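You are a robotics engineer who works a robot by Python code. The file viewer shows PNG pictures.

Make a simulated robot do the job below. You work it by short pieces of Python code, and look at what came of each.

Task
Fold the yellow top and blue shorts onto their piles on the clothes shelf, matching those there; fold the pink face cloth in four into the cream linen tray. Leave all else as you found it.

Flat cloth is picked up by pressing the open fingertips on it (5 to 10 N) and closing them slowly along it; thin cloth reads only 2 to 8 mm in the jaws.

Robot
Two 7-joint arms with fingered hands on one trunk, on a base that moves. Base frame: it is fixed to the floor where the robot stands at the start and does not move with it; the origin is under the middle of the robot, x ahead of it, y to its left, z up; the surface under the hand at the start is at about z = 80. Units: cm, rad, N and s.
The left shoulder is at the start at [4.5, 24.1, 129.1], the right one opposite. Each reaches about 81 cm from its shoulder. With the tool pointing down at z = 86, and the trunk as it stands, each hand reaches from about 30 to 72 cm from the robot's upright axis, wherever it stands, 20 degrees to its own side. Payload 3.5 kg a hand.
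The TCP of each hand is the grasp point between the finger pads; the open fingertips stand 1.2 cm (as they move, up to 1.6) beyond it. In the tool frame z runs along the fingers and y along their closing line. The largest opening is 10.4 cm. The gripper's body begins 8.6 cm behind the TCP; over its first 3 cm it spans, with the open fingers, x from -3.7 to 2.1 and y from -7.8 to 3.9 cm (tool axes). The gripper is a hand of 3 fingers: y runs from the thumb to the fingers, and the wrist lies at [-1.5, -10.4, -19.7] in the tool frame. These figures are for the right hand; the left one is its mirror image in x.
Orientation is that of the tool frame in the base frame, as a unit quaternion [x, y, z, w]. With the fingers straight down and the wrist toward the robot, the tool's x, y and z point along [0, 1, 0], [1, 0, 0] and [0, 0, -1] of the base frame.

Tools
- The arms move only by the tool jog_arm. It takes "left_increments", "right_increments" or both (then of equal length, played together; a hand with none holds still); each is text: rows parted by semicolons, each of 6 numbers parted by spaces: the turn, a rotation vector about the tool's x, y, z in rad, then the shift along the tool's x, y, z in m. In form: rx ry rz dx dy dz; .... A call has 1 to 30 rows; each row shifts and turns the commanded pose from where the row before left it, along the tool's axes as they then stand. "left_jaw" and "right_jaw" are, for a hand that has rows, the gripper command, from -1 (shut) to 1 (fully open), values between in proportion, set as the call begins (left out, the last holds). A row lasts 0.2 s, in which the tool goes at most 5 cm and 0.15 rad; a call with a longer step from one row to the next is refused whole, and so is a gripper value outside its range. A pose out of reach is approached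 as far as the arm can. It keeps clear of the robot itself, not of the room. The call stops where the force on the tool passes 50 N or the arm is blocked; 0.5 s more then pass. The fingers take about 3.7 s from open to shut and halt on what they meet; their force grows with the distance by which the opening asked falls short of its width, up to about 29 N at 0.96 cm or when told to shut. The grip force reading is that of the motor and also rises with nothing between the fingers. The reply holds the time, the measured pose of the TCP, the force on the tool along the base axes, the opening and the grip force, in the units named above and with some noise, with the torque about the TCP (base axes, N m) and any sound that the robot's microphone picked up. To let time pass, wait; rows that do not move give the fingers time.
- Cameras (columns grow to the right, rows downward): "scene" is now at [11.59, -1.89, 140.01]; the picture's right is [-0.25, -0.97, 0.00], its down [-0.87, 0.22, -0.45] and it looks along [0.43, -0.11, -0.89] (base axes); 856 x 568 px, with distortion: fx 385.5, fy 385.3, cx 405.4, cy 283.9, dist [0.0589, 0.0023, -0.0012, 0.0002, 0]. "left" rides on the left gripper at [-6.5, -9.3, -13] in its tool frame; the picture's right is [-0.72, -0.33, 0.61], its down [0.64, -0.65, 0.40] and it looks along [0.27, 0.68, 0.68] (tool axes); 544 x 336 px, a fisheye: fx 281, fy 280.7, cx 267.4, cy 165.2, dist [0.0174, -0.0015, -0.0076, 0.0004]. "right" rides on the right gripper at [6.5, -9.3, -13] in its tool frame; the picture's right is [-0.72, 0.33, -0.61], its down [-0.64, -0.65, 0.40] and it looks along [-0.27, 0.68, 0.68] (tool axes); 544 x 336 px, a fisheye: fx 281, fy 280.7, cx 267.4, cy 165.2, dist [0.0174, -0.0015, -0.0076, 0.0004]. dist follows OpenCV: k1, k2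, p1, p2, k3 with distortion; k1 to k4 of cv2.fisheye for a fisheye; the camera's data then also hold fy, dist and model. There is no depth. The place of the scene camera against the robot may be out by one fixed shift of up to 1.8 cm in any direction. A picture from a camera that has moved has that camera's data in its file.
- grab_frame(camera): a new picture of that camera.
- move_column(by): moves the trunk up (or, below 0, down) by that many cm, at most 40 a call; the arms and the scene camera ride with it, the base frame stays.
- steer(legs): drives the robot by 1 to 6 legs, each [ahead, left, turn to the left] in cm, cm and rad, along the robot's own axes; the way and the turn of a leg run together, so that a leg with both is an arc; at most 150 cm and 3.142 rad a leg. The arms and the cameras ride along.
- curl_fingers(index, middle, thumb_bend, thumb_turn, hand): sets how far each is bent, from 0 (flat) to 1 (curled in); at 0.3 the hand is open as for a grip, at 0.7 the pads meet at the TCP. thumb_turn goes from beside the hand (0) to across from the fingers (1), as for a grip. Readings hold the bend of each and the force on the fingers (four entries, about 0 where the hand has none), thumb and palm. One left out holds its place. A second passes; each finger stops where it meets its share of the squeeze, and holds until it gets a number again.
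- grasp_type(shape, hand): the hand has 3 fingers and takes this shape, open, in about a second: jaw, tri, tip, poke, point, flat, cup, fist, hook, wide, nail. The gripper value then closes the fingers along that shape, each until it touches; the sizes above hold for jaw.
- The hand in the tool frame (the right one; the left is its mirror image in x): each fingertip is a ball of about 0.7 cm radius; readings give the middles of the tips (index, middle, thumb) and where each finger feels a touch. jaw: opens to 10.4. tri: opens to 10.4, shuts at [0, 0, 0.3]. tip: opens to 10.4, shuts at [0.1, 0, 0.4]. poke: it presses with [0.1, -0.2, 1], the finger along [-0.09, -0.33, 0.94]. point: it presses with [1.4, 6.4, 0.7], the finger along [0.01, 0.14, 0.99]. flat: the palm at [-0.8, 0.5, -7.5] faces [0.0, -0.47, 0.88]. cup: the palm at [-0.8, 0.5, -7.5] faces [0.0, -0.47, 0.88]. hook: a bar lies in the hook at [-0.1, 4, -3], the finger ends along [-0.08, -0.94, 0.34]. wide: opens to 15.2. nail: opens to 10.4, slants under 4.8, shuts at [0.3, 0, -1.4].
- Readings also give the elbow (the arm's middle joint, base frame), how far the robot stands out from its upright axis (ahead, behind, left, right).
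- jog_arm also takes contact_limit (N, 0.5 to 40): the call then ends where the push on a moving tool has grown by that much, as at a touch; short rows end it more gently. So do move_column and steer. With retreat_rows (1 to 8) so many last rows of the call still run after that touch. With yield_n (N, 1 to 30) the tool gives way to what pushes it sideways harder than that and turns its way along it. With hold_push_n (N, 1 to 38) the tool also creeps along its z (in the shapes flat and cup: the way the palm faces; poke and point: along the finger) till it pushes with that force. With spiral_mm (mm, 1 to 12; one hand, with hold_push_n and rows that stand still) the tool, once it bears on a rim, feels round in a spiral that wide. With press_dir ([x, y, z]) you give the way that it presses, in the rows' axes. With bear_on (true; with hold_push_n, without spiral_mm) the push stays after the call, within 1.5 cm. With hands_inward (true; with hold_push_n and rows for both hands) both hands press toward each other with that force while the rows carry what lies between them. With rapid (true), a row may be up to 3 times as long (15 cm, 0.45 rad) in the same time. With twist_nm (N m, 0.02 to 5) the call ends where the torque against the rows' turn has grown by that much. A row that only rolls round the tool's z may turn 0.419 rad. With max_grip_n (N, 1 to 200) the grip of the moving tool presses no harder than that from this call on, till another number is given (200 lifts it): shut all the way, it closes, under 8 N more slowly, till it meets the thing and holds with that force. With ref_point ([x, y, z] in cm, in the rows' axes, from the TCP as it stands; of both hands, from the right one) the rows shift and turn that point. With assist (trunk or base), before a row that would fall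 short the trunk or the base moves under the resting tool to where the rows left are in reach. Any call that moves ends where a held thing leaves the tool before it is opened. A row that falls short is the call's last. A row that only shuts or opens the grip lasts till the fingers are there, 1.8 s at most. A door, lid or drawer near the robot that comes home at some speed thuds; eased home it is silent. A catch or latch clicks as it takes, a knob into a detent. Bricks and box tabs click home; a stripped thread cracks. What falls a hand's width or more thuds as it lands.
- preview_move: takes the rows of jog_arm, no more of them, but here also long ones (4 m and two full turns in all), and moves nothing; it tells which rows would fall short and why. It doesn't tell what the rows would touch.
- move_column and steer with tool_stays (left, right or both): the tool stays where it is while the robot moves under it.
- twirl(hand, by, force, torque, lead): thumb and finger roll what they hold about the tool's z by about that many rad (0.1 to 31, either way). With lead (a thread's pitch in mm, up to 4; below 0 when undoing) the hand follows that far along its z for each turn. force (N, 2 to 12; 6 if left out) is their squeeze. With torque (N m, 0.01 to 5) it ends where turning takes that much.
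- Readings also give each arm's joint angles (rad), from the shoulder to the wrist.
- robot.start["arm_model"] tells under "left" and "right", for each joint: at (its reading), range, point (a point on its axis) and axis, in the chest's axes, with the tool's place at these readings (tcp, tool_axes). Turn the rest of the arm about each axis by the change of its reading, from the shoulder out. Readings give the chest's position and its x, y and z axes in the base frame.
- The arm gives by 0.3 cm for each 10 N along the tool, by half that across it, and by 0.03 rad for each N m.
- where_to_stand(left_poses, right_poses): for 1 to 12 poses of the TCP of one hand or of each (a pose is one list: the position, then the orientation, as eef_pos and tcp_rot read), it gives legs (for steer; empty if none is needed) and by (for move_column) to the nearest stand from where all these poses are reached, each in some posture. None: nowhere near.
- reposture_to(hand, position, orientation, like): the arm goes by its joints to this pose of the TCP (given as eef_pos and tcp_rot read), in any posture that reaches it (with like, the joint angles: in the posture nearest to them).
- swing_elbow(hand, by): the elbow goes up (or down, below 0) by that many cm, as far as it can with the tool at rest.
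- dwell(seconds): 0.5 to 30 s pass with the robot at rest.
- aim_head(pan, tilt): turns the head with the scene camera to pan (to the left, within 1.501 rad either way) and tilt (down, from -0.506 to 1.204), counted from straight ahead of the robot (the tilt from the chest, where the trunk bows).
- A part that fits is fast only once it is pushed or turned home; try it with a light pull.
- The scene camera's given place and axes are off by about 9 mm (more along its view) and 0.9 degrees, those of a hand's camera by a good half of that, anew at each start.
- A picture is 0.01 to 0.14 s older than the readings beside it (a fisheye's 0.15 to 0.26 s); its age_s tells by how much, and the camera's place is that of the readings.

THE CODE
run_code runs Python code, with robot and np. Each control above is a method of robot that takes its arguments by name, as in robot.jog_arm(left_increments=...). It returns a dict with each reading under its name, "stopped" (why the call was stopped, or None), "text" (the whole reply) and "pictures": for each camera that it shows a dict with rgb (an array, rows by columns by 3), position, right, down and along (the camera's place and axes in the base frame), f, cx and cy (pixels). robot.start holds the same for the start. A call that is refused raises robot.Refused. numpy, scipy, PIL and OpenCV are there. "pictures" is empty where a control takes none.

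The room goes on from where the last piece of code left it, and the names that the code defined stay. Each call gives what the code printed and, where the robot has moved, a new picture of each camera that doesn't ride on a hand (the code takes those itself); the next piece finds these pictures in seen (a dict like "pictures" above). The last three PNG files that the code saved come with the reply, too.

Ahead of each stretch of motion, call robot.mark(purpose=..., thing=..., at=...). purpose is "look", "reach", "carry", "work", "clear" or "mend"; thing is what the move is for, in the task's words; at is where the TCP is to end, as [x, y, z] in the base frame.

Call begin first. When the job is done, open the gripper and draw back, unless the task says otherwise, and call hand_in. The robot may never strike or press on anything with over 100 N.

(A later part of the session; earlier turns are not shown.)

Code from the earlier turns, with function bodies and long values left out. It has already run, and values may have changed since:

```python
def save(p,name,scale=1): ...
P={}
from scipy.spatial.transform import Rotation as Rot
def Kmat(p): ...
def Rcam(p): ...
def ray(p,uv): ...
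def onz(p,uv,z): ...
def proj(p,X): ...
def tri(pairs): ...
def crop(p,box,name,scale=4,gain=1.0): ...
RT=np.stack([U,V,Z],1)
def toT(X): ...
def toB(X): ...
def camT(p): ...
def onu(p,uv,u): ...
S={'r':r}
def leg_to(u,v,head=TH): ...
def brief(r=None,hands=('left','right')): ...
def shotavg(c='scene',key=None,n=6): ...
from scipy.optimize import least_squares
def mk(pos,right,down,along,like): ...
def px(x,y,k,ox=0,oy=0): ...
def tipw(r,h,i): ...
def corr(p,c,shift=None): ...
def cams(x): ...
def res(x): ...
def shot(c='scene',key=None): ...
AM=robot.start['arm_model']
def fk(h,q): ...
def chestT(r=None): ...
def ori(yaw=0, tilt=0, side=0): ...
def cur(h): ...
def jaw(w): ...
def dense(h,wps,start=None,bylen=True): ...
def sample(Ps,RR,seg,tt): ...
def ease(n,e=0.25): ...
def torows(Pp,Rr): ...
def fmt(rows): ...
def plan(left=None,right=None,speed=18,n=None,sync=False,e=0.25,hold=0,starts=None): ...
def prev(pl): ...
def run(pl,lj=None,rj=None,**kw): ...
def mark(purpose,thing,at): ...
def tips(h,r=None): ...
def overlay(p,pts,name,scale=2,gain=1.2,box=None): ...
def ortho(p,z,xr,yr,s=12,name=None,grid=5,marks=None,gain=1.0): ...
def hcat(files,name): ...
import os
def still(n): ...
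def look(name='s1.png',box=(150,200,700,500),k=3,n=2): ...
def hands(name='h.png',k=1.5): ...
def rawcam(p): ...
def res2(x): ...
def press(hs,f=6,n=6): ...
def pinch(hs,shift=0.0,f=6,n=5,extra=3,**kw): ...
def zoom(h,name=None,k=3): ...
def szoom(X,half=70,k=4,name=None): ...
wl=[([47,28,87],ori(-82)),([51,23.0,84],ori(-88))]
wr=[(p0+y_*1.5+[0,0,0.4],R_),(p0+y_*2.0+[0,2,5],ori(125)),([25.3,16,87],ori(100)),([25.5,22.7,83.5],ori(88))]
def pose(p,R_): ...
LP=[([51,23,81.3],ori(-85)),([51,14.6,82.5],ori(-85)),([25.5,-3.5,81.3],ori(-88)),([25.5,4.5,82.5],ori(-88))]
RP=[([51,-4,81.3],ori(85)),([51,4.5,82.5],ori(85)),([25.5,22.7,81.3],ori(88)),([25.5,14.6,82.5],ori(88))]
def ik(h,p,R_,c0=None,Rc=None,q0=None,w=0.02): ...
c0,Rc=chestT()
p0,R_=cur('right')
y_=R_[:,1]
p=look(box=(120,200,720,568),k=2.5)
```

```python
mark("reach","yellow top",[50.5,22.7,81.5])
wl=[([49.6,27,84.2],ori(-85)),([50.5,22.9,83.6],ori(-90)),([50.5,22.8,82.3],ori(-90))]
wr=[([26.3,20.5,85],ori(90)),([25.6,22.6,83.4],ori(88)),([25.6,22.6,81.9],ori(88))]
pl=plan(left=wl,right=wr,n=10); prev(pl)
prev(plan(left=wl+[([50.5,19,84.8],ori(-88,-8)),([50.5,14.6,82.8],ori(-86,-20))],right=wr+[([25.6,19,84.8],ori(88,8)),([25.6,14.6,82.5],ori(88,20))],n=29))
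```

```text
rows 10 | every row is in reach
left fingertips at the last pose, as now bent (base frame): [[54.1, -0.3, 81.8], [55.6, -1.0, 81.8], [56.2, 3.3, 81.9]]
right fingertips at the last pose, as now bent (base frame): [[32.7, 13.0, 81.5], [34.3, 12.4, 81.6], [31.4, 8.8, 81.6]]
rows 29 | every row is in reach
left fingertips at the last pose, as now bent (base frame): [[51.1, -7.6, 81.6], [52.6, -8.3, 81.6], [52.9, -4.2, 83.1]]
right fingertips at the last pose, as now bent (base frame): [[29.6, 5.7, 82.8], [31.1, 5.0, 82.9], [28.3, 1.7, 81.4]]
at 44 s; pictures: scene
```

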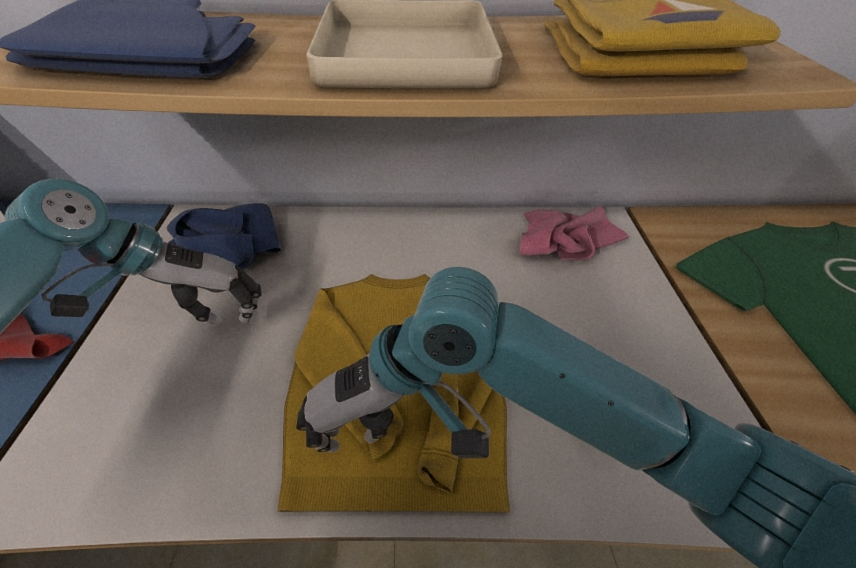

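```python
run(pl,rj=jaw(2.4)); brief()
press(['left','right'],6,6); brief()
i1=zoom('left');i2=zoom('right'); hcat([i1,i2],'h0.png')
pinch(['left','right'],{'left':0.8,'right':-0.8}); brief(); print(S['r']['left_fingertips'],S['r']['right_fingertips'])
hcat([zoom('left'),zoom('right')],'h.png'); look(box=(200,220,620,540),k=3)
```

```text
t 46.7 stopped: None
left pos [50.53 22.84 82.13] y [-0. -1. -0.] z [-0.  0. -1.] F [ 4.37 -1.08 -0.7 ] w 2.61 gf 0.1 elbow [ 24.95  39.86 103.9 ]
right pos [25.63 22.64 81.9 ] y [ 0.03  1.   -0.  ] z [-0. -0. -1.] F [ 0.29  0.34 -3.5 ] w 2.3 gf 0.0 elbow [ 17.46 -13.57  95.8 ]
base [-5.2   9.97] 0.005 chest [ -1.22  10.   121.32] travel [-30.7, 44.7] head [0.0, 0.867]
t 48.3 stopped: None
left pos [50.52 22.72 81.36] y [-0. -1.  0.] z [ 0. -0. -1.] F [ 3.83 -1.86  6.9 ] w 2.69 gf 0.1 elbow [ 24.97  39.55 103.8 ]
right pos [25.61 22.67 81.33] y [ 0.03  1.   -0.01] z [-0.   -0.01 -1.  ] F [ 0.07 -0.95  7.2 ] w 2.22 gf 0.1 elbow [ 17.34 -13.53  95.7 ]
base [-5.2   9.97] 0.005 chest [ -1.33   9.97 121.34] travel [-30.7, 44.7] head [0.0, 0.867]
t 50.6 stopped: None
left pos [50.54 21.95 81.43] y [-0. -1.  0.] z [ 0. -0. -1.] F [ 3.35 -0.21  6.  ] w 0.0 gf 29.0 elbow [ 25.07  39.05 103.8 ]
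right pos [25.52 21.85 81.15] y [0.03 1.   0.  ] z [ 0.  0. -1.] F [-0.32 -0.79  6.5 ] w 0.0 gf 29.1 elbow [ 17.14 -14.36  95.5 ]
base [-5.2   9.97] 0.005 chest [ -1.33   9.97 121.33] travel [-30.7, 44.7] head [0.0, 0.867]
[[-0.58, 0.5, 0.45], [1.11, 0.1, 0.41], [0.08, -0.77, 0.41]] [[0.6, -0.42, 0.18], [-1.0, -0.03, 0.28], [-0.14, -1.08, 0.09]]
at 51 s; pictures: scene, h0.png, h.png, s1.png
```

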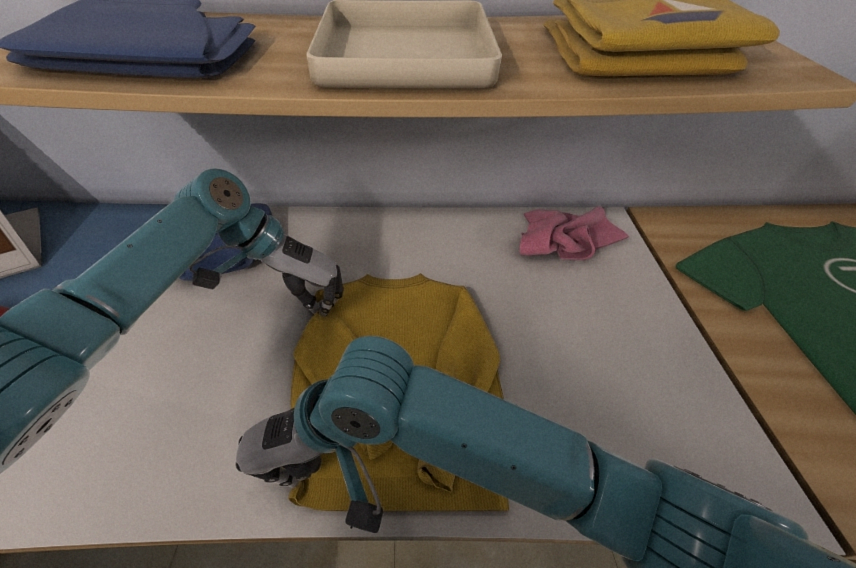

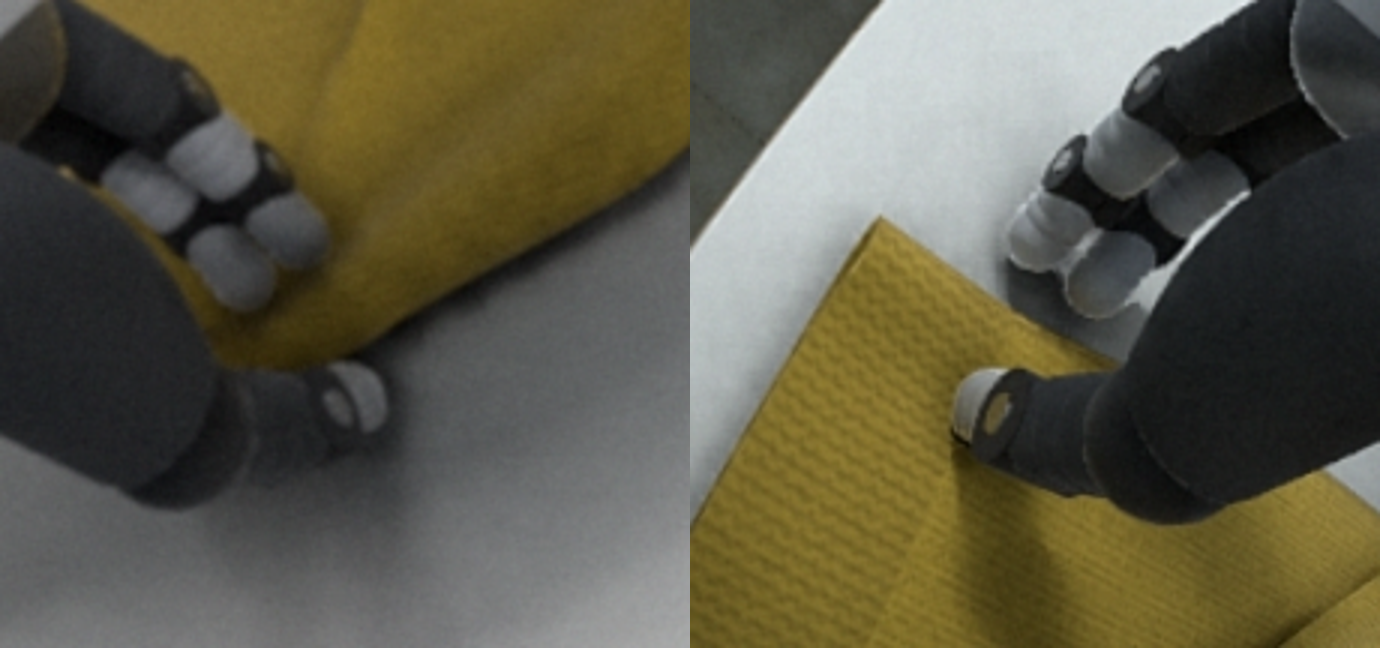

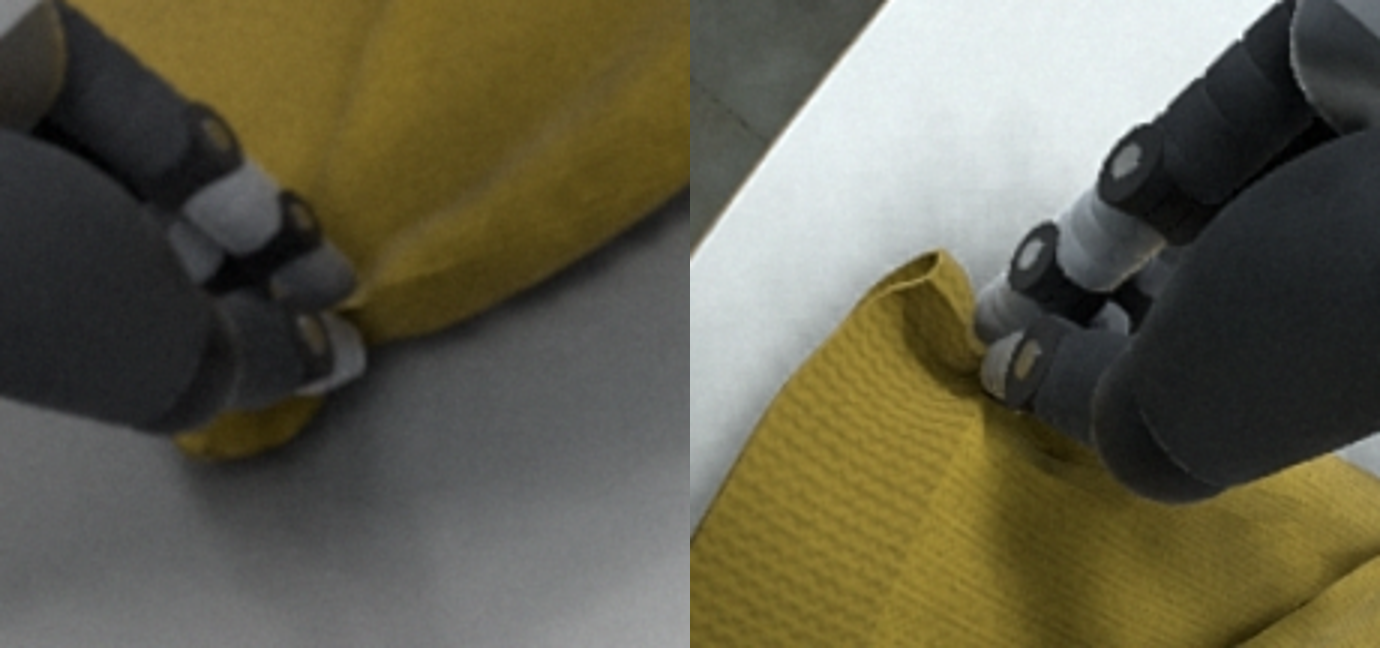

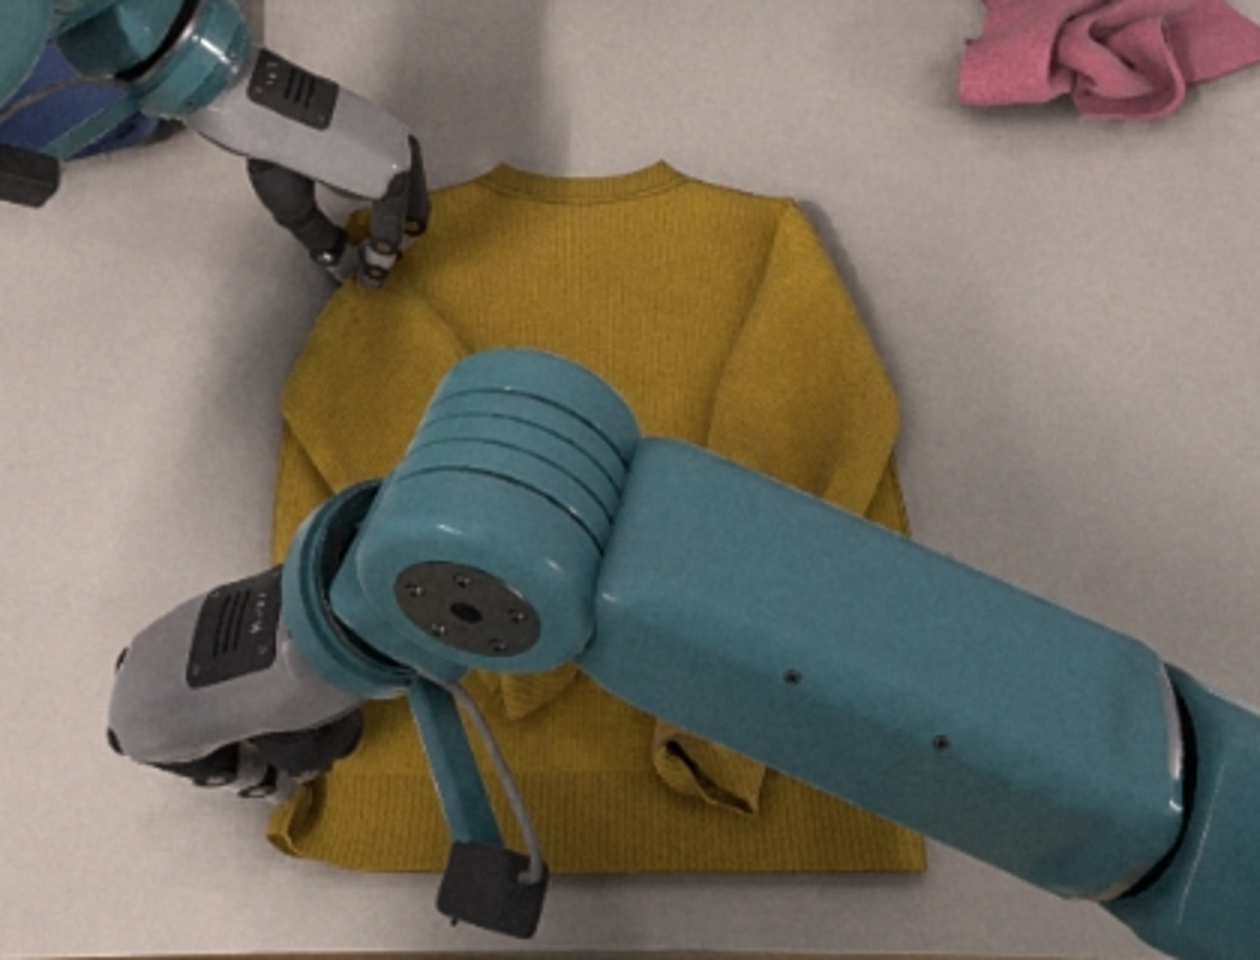

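```python
mark("work","yellow top",[50.5,14.4,83])
wl=[([50.5,21.0,84.2],ori(-89,-2)),([50.5,18,85.4],ori(-87,-9)),([50.5,15.4,84.8],ori(-86,-16)),([50.5,14.4,83.2],ori(-86,-20))]
wr=[([25.5,21.0,84.0],ori(88,2)),([25.5,18,85.3],ori(88,9)),([25.5,15.4,84.4],ori(88,16)),([25.5,14.4,82.7],ori(88,20))]
run(plan(left=wl,right=wr,sync=True,n=14)); brief()
look(box=(200,220,620,540),k=3); hands()
```

```text
t 52.4 stopped: stopped in row 6 (right hand): the held thing left the tool; the commanded pose is now the measured one
left pos [50.5  20.37 84.38] y [ 0.03 -1.   -0.07] z [-0.    0.07 -1.  ] F [ 3.83 -1.1  -1.5 ] w 0.0 gf 28.6 elbow [ 25.47  38.89 104.3 ]
right pos [25.56 20.28 84.09] y [0.04 1.   0.07] z [ 0.    0.07 -1.  ] F [ 0.83  0.35 -3.8 ] w 0.0 gf 28.9 elbow [ 16.95 -16.72  95.6 ]
base [-5.2   9.98] 0.005 chest [ -1.22  10.04 121.32] travel [-30.7, 44.7] head [0.0, 0.867]
at 53 s; pictures: scene, s1.png, h.png
```

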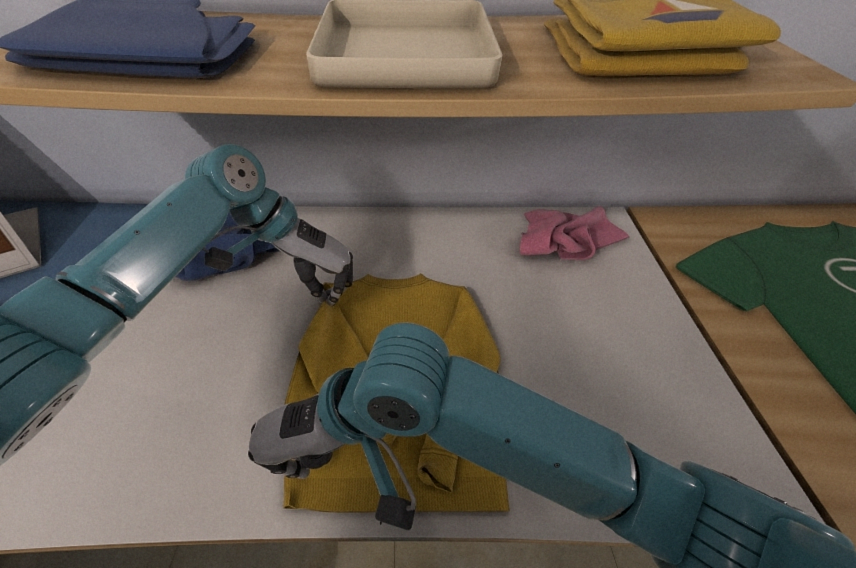

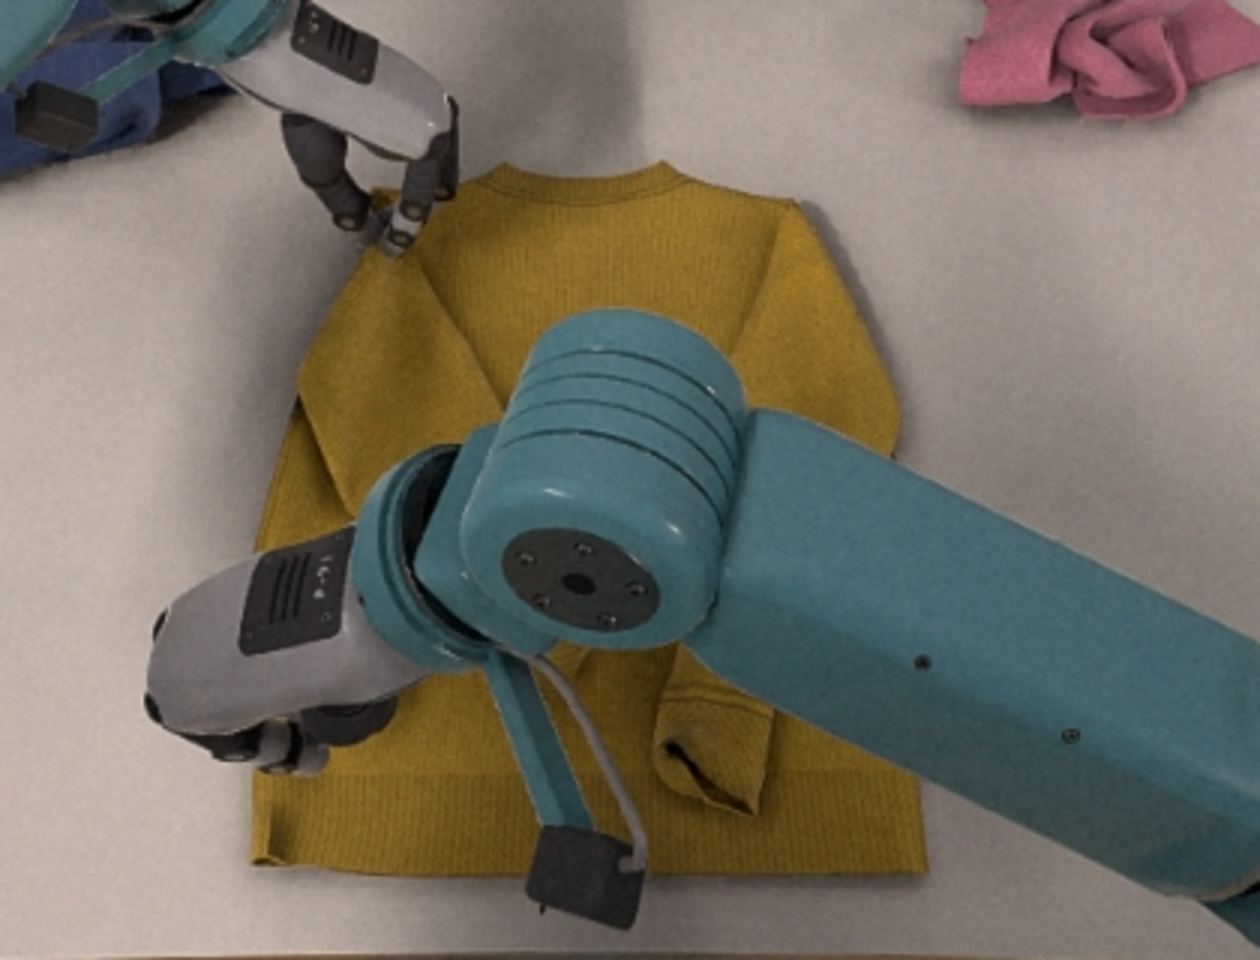

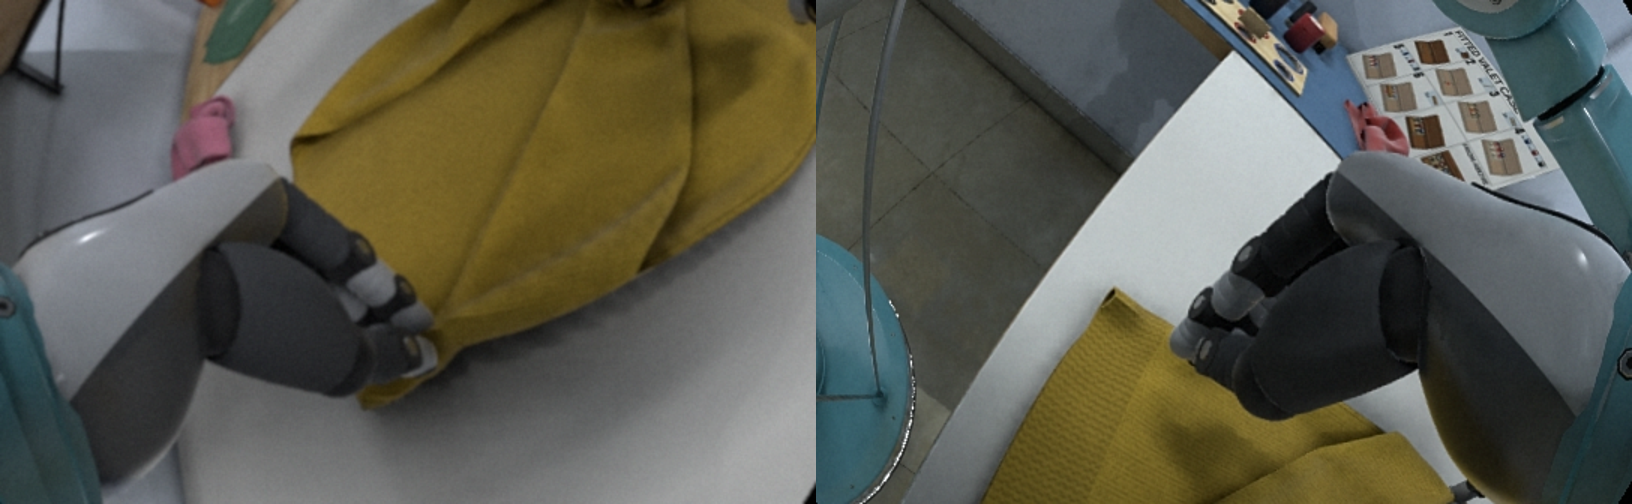

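```python
ortho(P['R'],80.7,(18,38),(12,30),35,'a.png',grid=2,gain=1.5,marks=tips('right'))
ortho(P['cur'],80.7,(18,38),(12,30),35,'b.png',grid=2,gain=1.4)
hcat(['a.png','b.png'],'o1.png'); os.remove('a.png');os.remove('b.png')
print(S['r']['left_fingertips'],S['r']['right_fingertips'])
```

```text
[[-0.68, 0.41, 0.37], [0.93, 0.19, 0.42], [0.08, -0.77, 0.41]] [[0.53, -0.43, 0.12], [-1.2, 0.1, 0.28], [-0.32, -0.22, 0.02]]
at 53 s; pictures: o1.png
```

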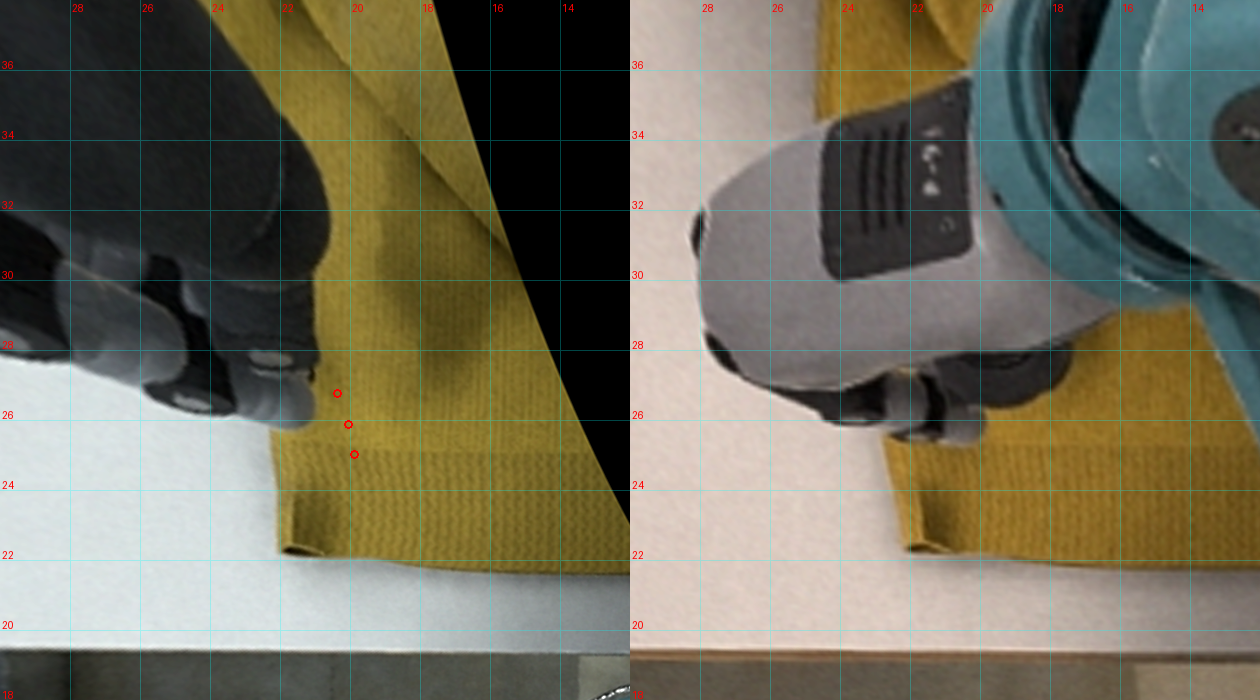

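```python
mark("mend","yellow top",[25.3,21.1,81.3])
run(plan(right=[([25.3,21.1,83.6],ori(88)),([25.3,21.1,81.9],ori(88))],n=7),rj=jaw(2.7))
press(['right'],6,5); brief(hands=['right']); i1=zoom('right')
pinch(['right'],-0.5,extra=4,max_grip_n=14); brief(hands=['right']); print(S['r']['right_fingertips'])
hcat([i1,zoom('right')],'h.png')
```

```text
t 56.1 stopped: None
right pos [25.38 21.1  81.24] y [0.04 1.   0.  ] z [ 0.  0. -1.] F [ 0.38 -1.14  5.2 ] w 2.73 gf 6.7 elbow [ 16.92 -15.1   95.4 ]
base [-5.2   9.97] 0.005 chest [ -1.26   9.98 121.33] travel [-30.7, 44.7] head [0.0, 0.867]
t 58.4 stopped: None
right pos [25.35 20.84 81.07] y [0.04 1.   0.01] z [ 0.    0.01 -1.  ] F [0.09 2.86 7.  ] w 1.01 gf 13.8 elbow [ 16.7  -15.63  95.3 ]
base [-5.2   9.97] 0.005 chest [ -1.27  10.02 121.33] travel [-30.7, 44.7] head [0.0, 0.867]
[[0.54, 0.86, 0.25], [-1.07, 0.93, 0.15], [0.07, -0.59, -0.02]]
at 58 s; pictures: scene, h.png
```

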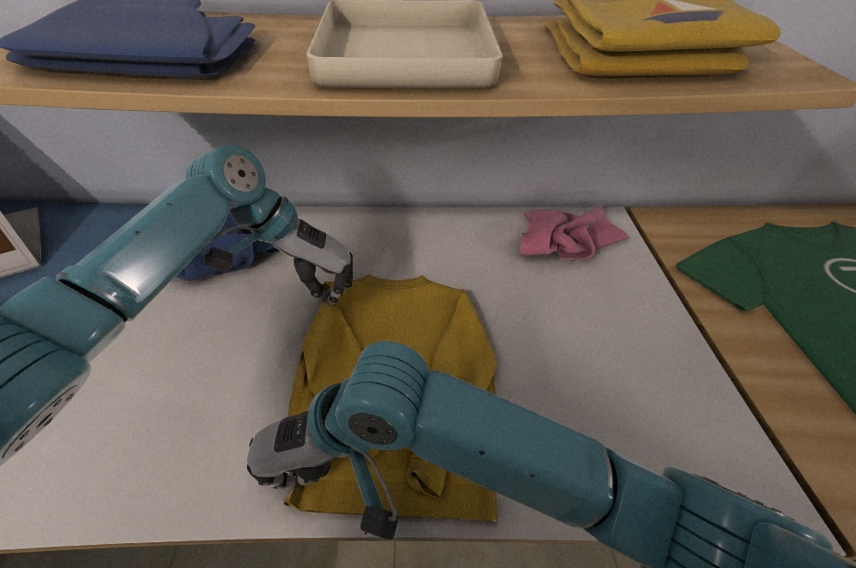

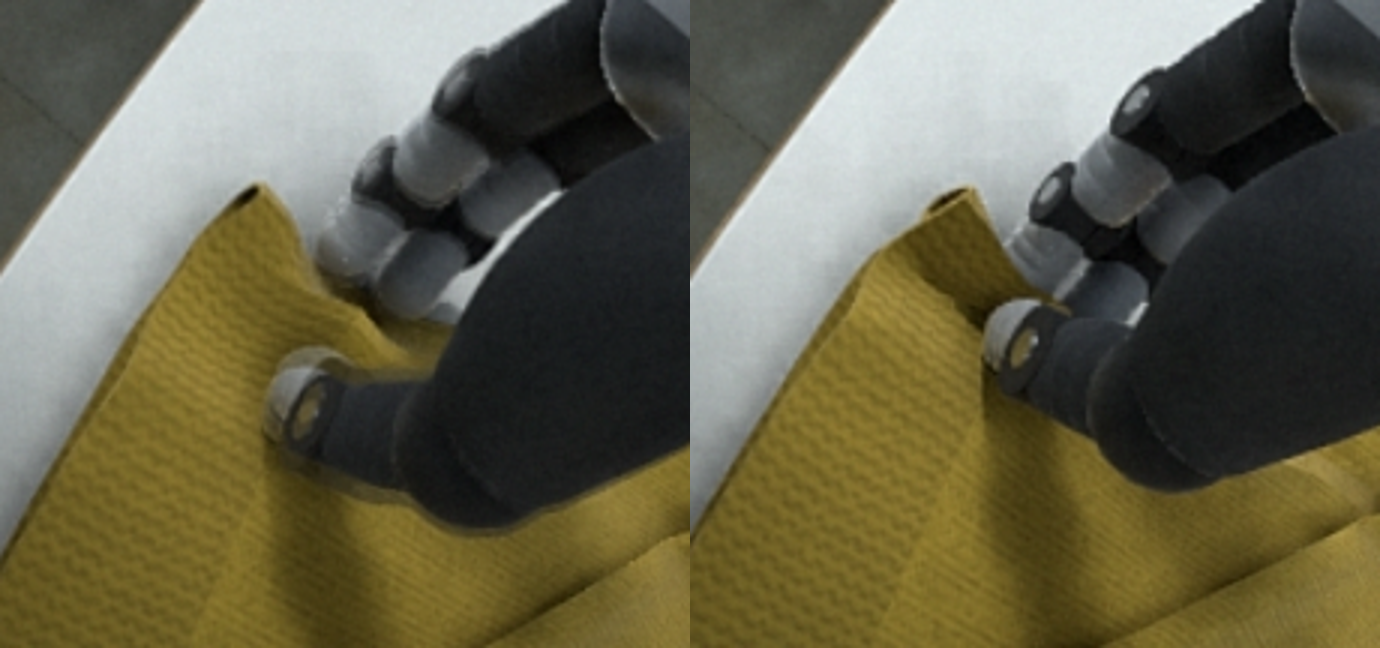

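```python
mark("work","yellow top",[50.5,14.4,83])
wl=[([50.5,19.6,84.9],ori(-88,-5)),([50.5,18,85.4],ori(-87,-9)),([50.5,15.4,84.8],ori(-86,-16)),([50.5,14.3,83.2],ori(-86,-20))]
wr=[([25.3,20.4,83.8],ori(88,2)),([25.3,18.6,85.0],ori(88,9)),([25.3,16.4,84.3],ori(88,16)),([25.3,15.4,82.8],ori(88,20))]
run(plan(left=wl,right=wr,sync=True,n=14)); brief(); print(S['r']['left_fingertips'],S['r']['right_fingertips'])
look(box=(200,220,620,540),k=3); hands()
```

```text
t 61.6 stopped: None
left pos [50.53 14.31 83.21] y [ 0.07 -0.94 -0.34] z [-0.02  0.34 -0.94] F [ 4.54 -1.23 -1.1 ] w 0.0 gf 29.1 elbow [ 27.48  31.05 107.2 ]
right pos [25.28 15.22 82.31] y [0.04 0.94 0.33] z [ 0.01  0.33 -0.94] F [ 1.08  0.78 -3.7 ] w 0.51 gf 13.9 elbow [ 12.07 -25.19  95.2 ]
base [-5.19  9.97] 0.005 chest [ -1.22   9.99 121.32] travel [-30.7, 44.7] head [0.0, 0.867]
[[-0.68, 0.41, 0.37], [0.89, 0.21, 0.42], [0.08, -0.77, 0.41]] [[0.73, 0.69, 0.38], [-1.16, 0.73, 0.31], [0.18, -0.7, 0.11]]
at 62 s; pictures: scene, s1.png, h.png
```

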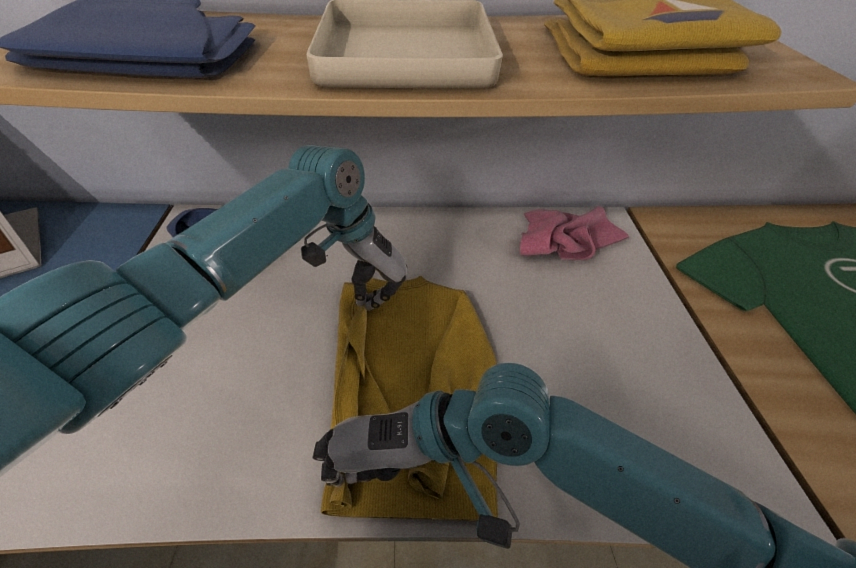

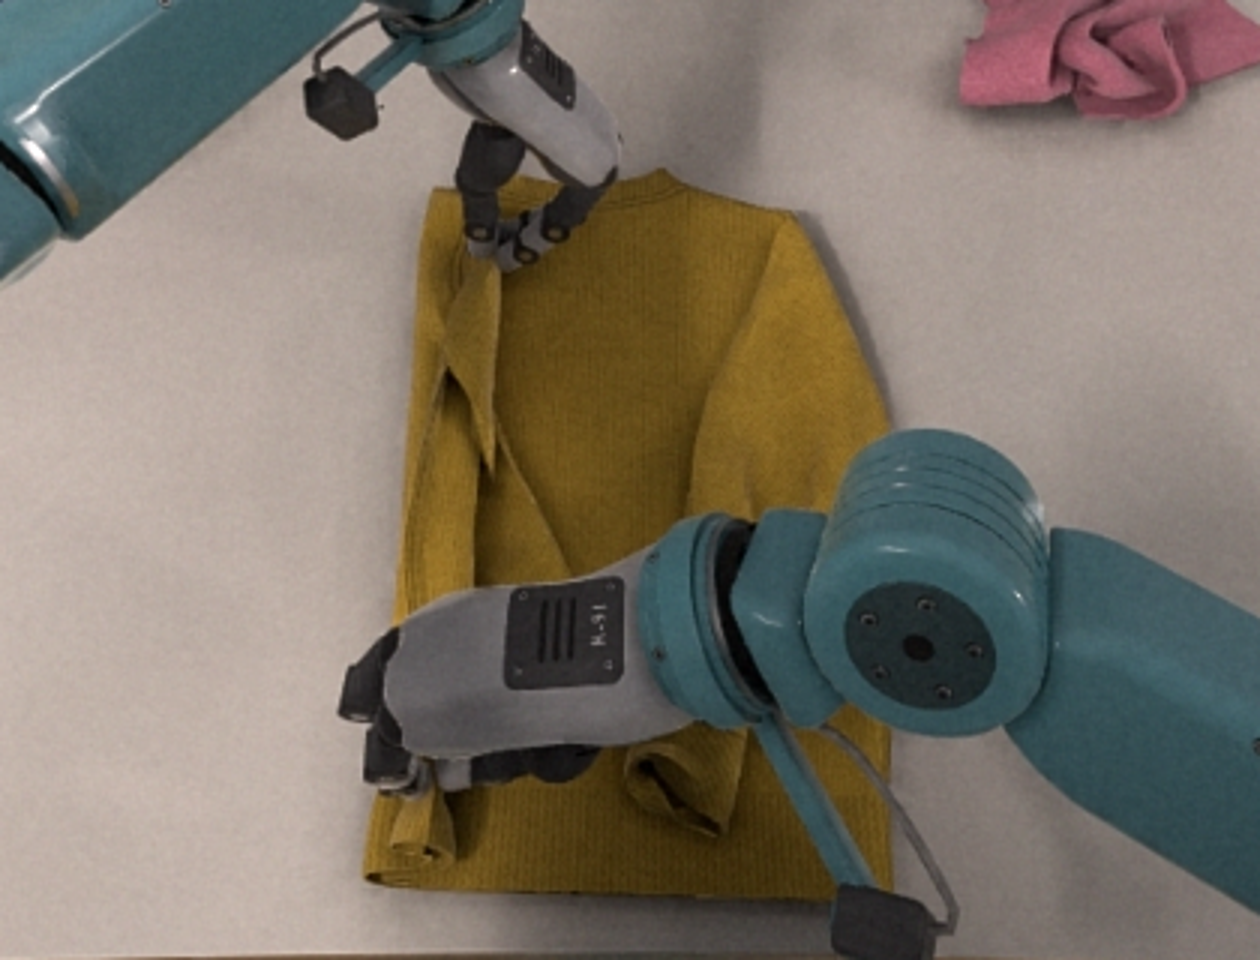

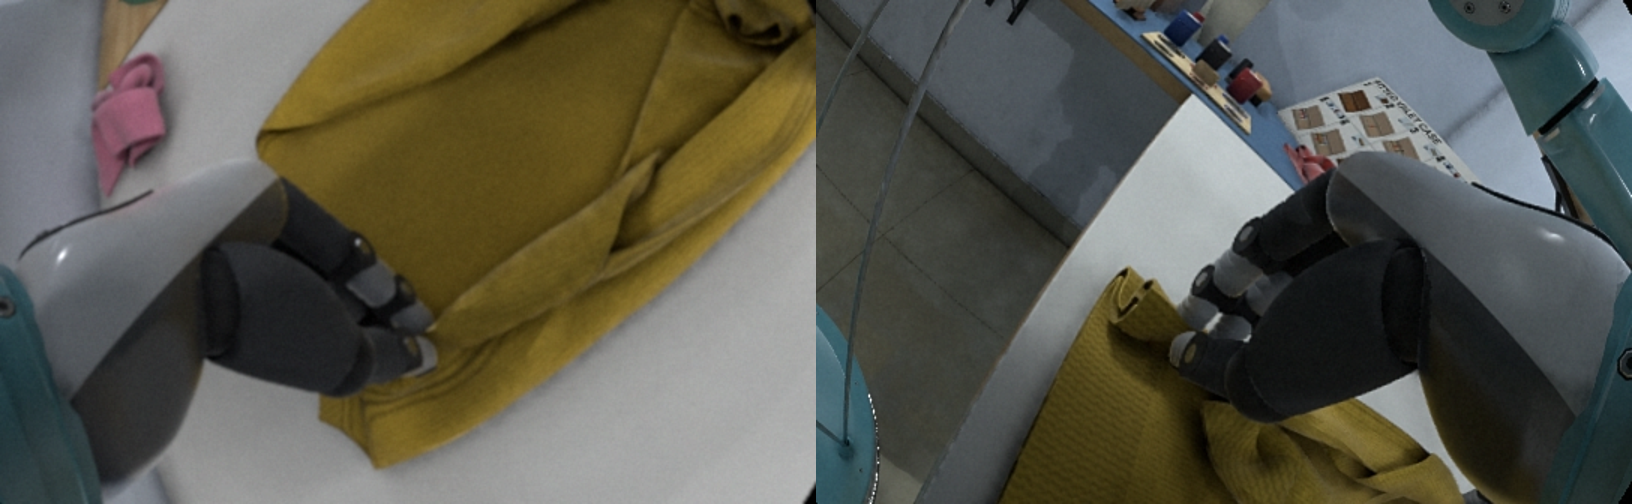

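```python
ortho(P['cur'],81.2,(18,62),(-10,26),22,'a.png',grid=2,gain=1.4)
ortho(P['L'],81.2,(18,62),(-10,26),22,'b.png',grid=2,gain=1.6)
hcat(['a.png','b.png'],'o1.png'); os.remove('a.png');os.remove('b.png')
```

```text
at 62 s; pictures: o1.png
```

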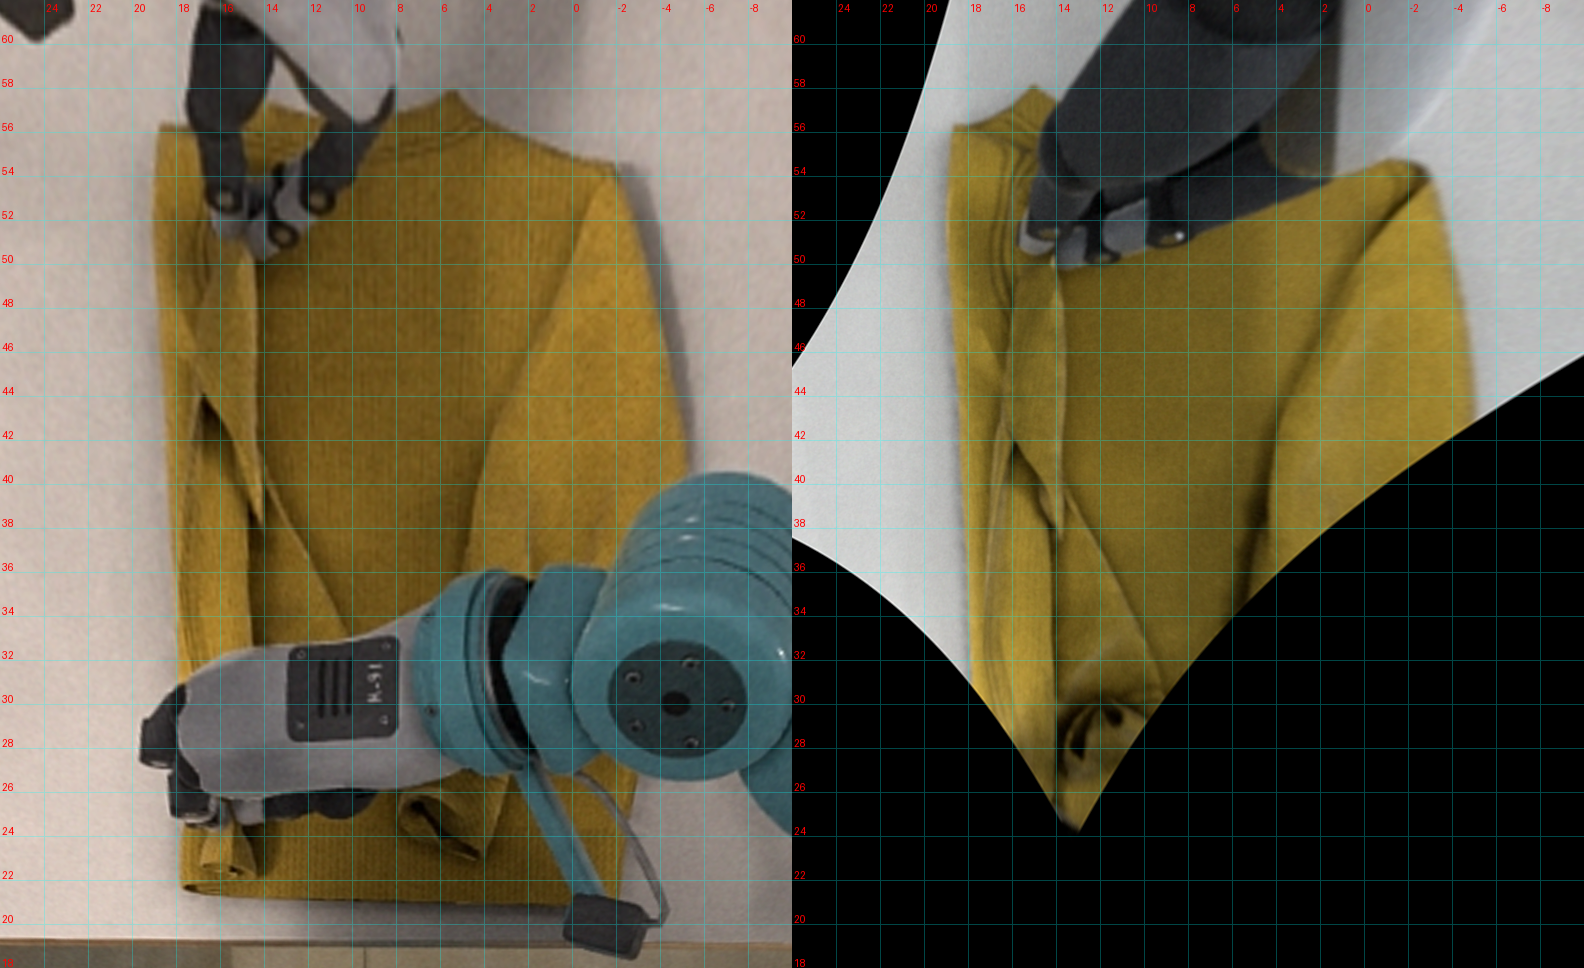

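```python
mark("clear","yellow top",[44,12,86])
pL,RL=cur('left');pR,RR_=cur('right')
run(plan(left=[pL+[0,-1.0,-0.3],pL+[0,-4.2,-0.2]],right=[pR+[0,-1.0,0.1],pR+[0,-4.0,0.4]],n=8,e=0.1),lj=jaw(2.0),rj=jaw(2.0)); brief()
mark("reach","yellow top",[50,-3,84])
wl=[(pL+[-2,-5,2.5],ori(-86,-12)),([40,8,88],ori(-86)),([27,6,88],ori(-88))]
wr=[(pR+[0,-5,3.5],ori(88,14)),([25,-8,89],ori(85)),([38,-15,88],ori(80))]
pl=plan(left=wl,right=wr,sync=True,speed=18); prev(pl)
hands(); look(box=(200,220,620,540),k=3)
```

```text
t 63.9 stopped: None
left pos [50.57 10.09 83.02] y [ 0.07 -0.94 -0.34] z [-0.03  0.34 -0.94] F [ 4.56 -1.55 -1.7 ] w 2.26 gf 0.1 elbow [ 28.13  27.2  110.2 ]
right pos [25.25 11.15 82.73] y [0.04 0.94 0.33] z [ 0.    0.33 -0.94] F [ 0.44  0.51 -3.6 ] w 1.87 gf 0.1 elbow [ 11.07 -28.76  96.7 ]
base [-5.19  9.97] 0.005 chest [ -1.22  10.02 121.33] travel [-30.7, 44.7] head [0.0, 0.867]
rows 14 | every row is in reach
left fingertips at the last pose, as now bent (base frame): [[26.0, -6.3, 87.6], [27.6, -6.9, 87.6], [27.8, -3.3, 87.8]]
right fingertips at the last pose, as now bent (base frame): [[29.7, -26.8, 87.7], [31.1, -27.7, 87.7], [28.3, -30.1, 87.8]]
at 64 s; pictures: scene, h.png, s1.png
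```

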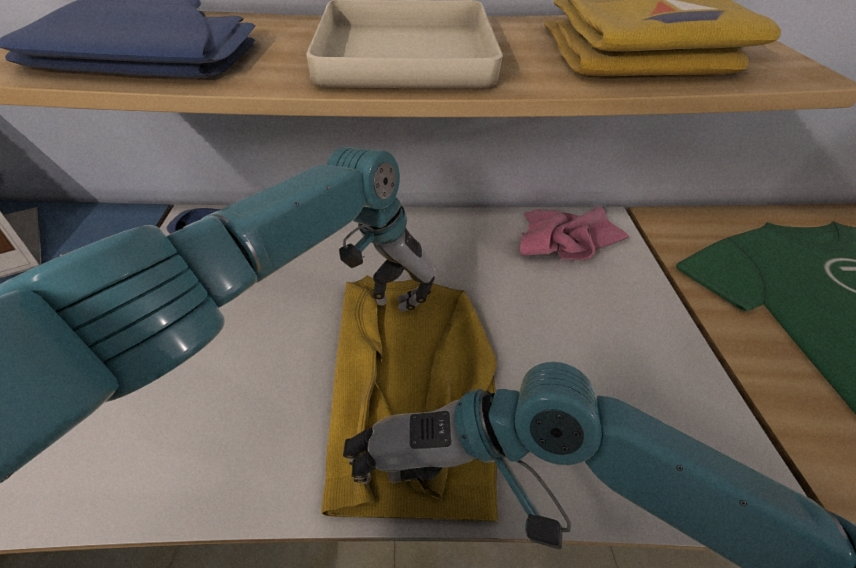

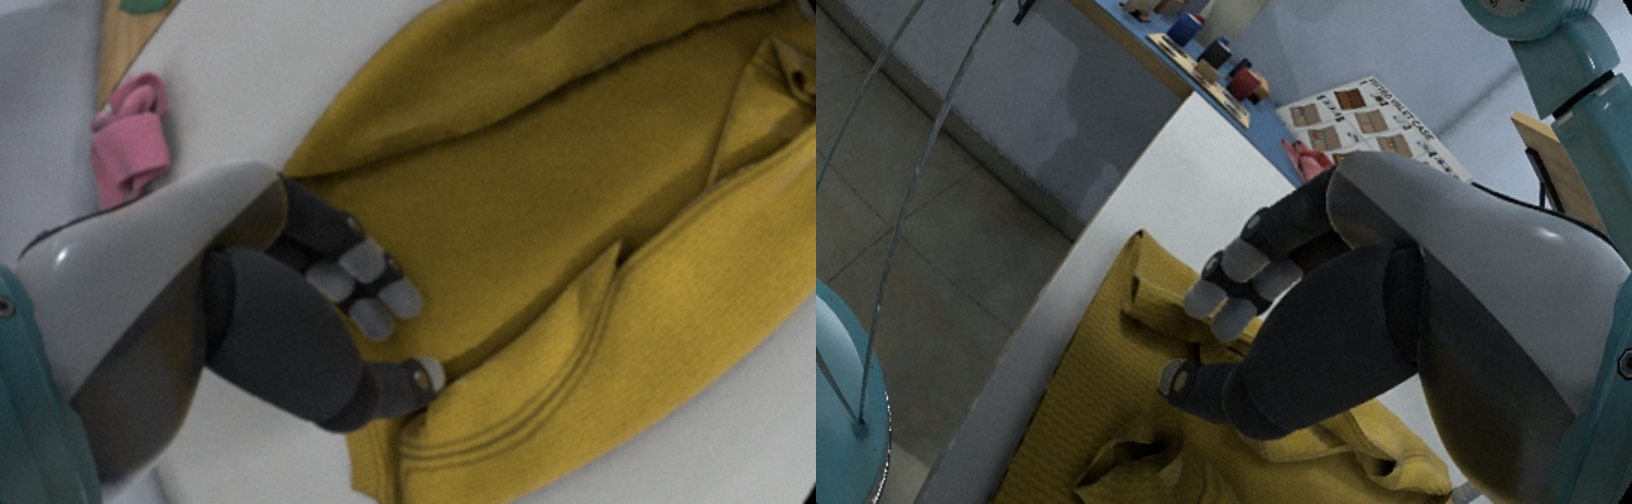

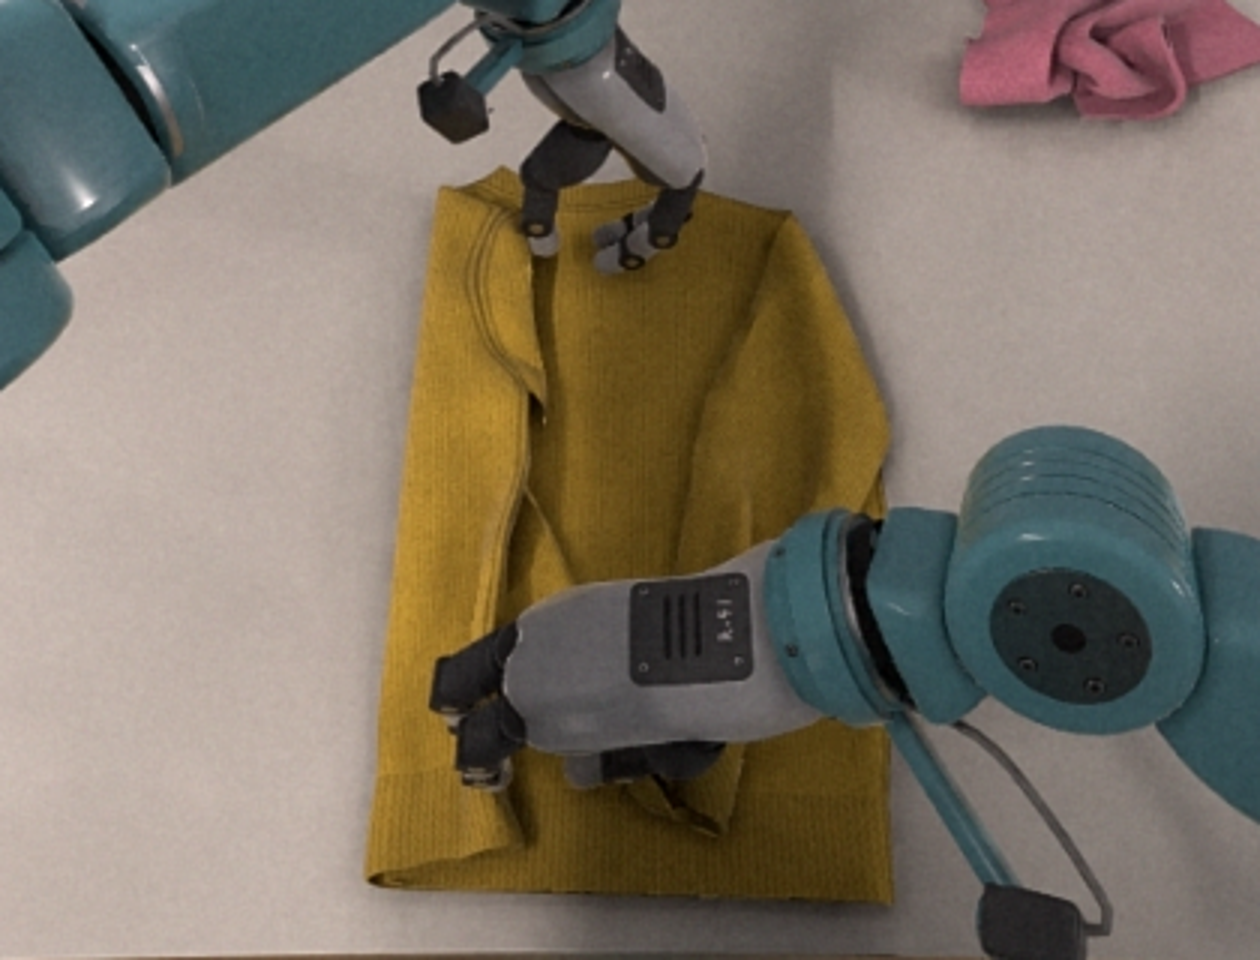

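```python
mark("reach","yellow top",[50,-2.5,84])
wl=[(pL+[-2,-4.5,2.5],ori(-86,-12)),([40,8,88],ori(-86)),([28,4,87.5],ori(-88)),([24.6,-1.2,84],ori(-88))]
wr=[(pR+[0,-5,3.5],ori(88,14)),([25,-9,89],ori(85)),([40,-13,87],ori(84)),([50,-2.7,84.2],ori(86))]
pl=plan(left=wl,right=wr,sync=True,speed=20); prev(pl)
run(pl,lj=jaw(2.4),rj=jaw(2.7)); brief()
look(box=(200,220,620,540),k=3); hands()
ortho(P['L'],80.6,(18,34),(-8,10),35,'a.png',grid=2,gain=1.5,marks=tips('left'))
ortho(P['R'],81.2,(42,58),(-10,8),35,'b.png',grid=2,gain=1.5,marks=tips('right'))
ortho(P['cur'],81.2,(18,60),(-8,22),14,'c.png',grid=2,gain=1.4)
hcat(['a.png','b.png','c.png'],'o1.png'); [os.remove(f) for f in ['a.png','b.png','c.png']]
```

```text
rows 18 | every row is in reach
left fingertips at the last pose, as now bent (base frame): [[21.0, -12.0, 83.5], [22.6, -12.6, 83.5], [22.8, -9.0, 83.8]]
right fingertips at the last pose, as now bent (base frame): [[45.4, -20.1, 83.9], [46.9, -20.8, 83.9], [44.3, -23.5, 84.0]]
t 68.3 stopped: None
left pos [24.54 -1.18 83.95] y [ 0.04 -1.   -0.  ] z [ 0.  0. -1.] F [ 4.55 -1.01 -1.1 ] w 2.61 gf 0.0 elbow [21.46 36.54 99.2 ]
right pos [50.06 -2.52 84.33] y [0.07 1.   0.  ] z [ 0.  0. -1.] F [ 0.36  0.69 -4.1 ] w 2.5 gf 0.0 elbow [ 24.86 -23.36 105.2 ]
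base [-5.2   9.97] 0.005 chest [ -1.24  10.01 121.38] travel [-30.7, 44.7] head [0.0, 0.867]
at 68 s; pictures: scene, s1.png, h.png, o1.png
```

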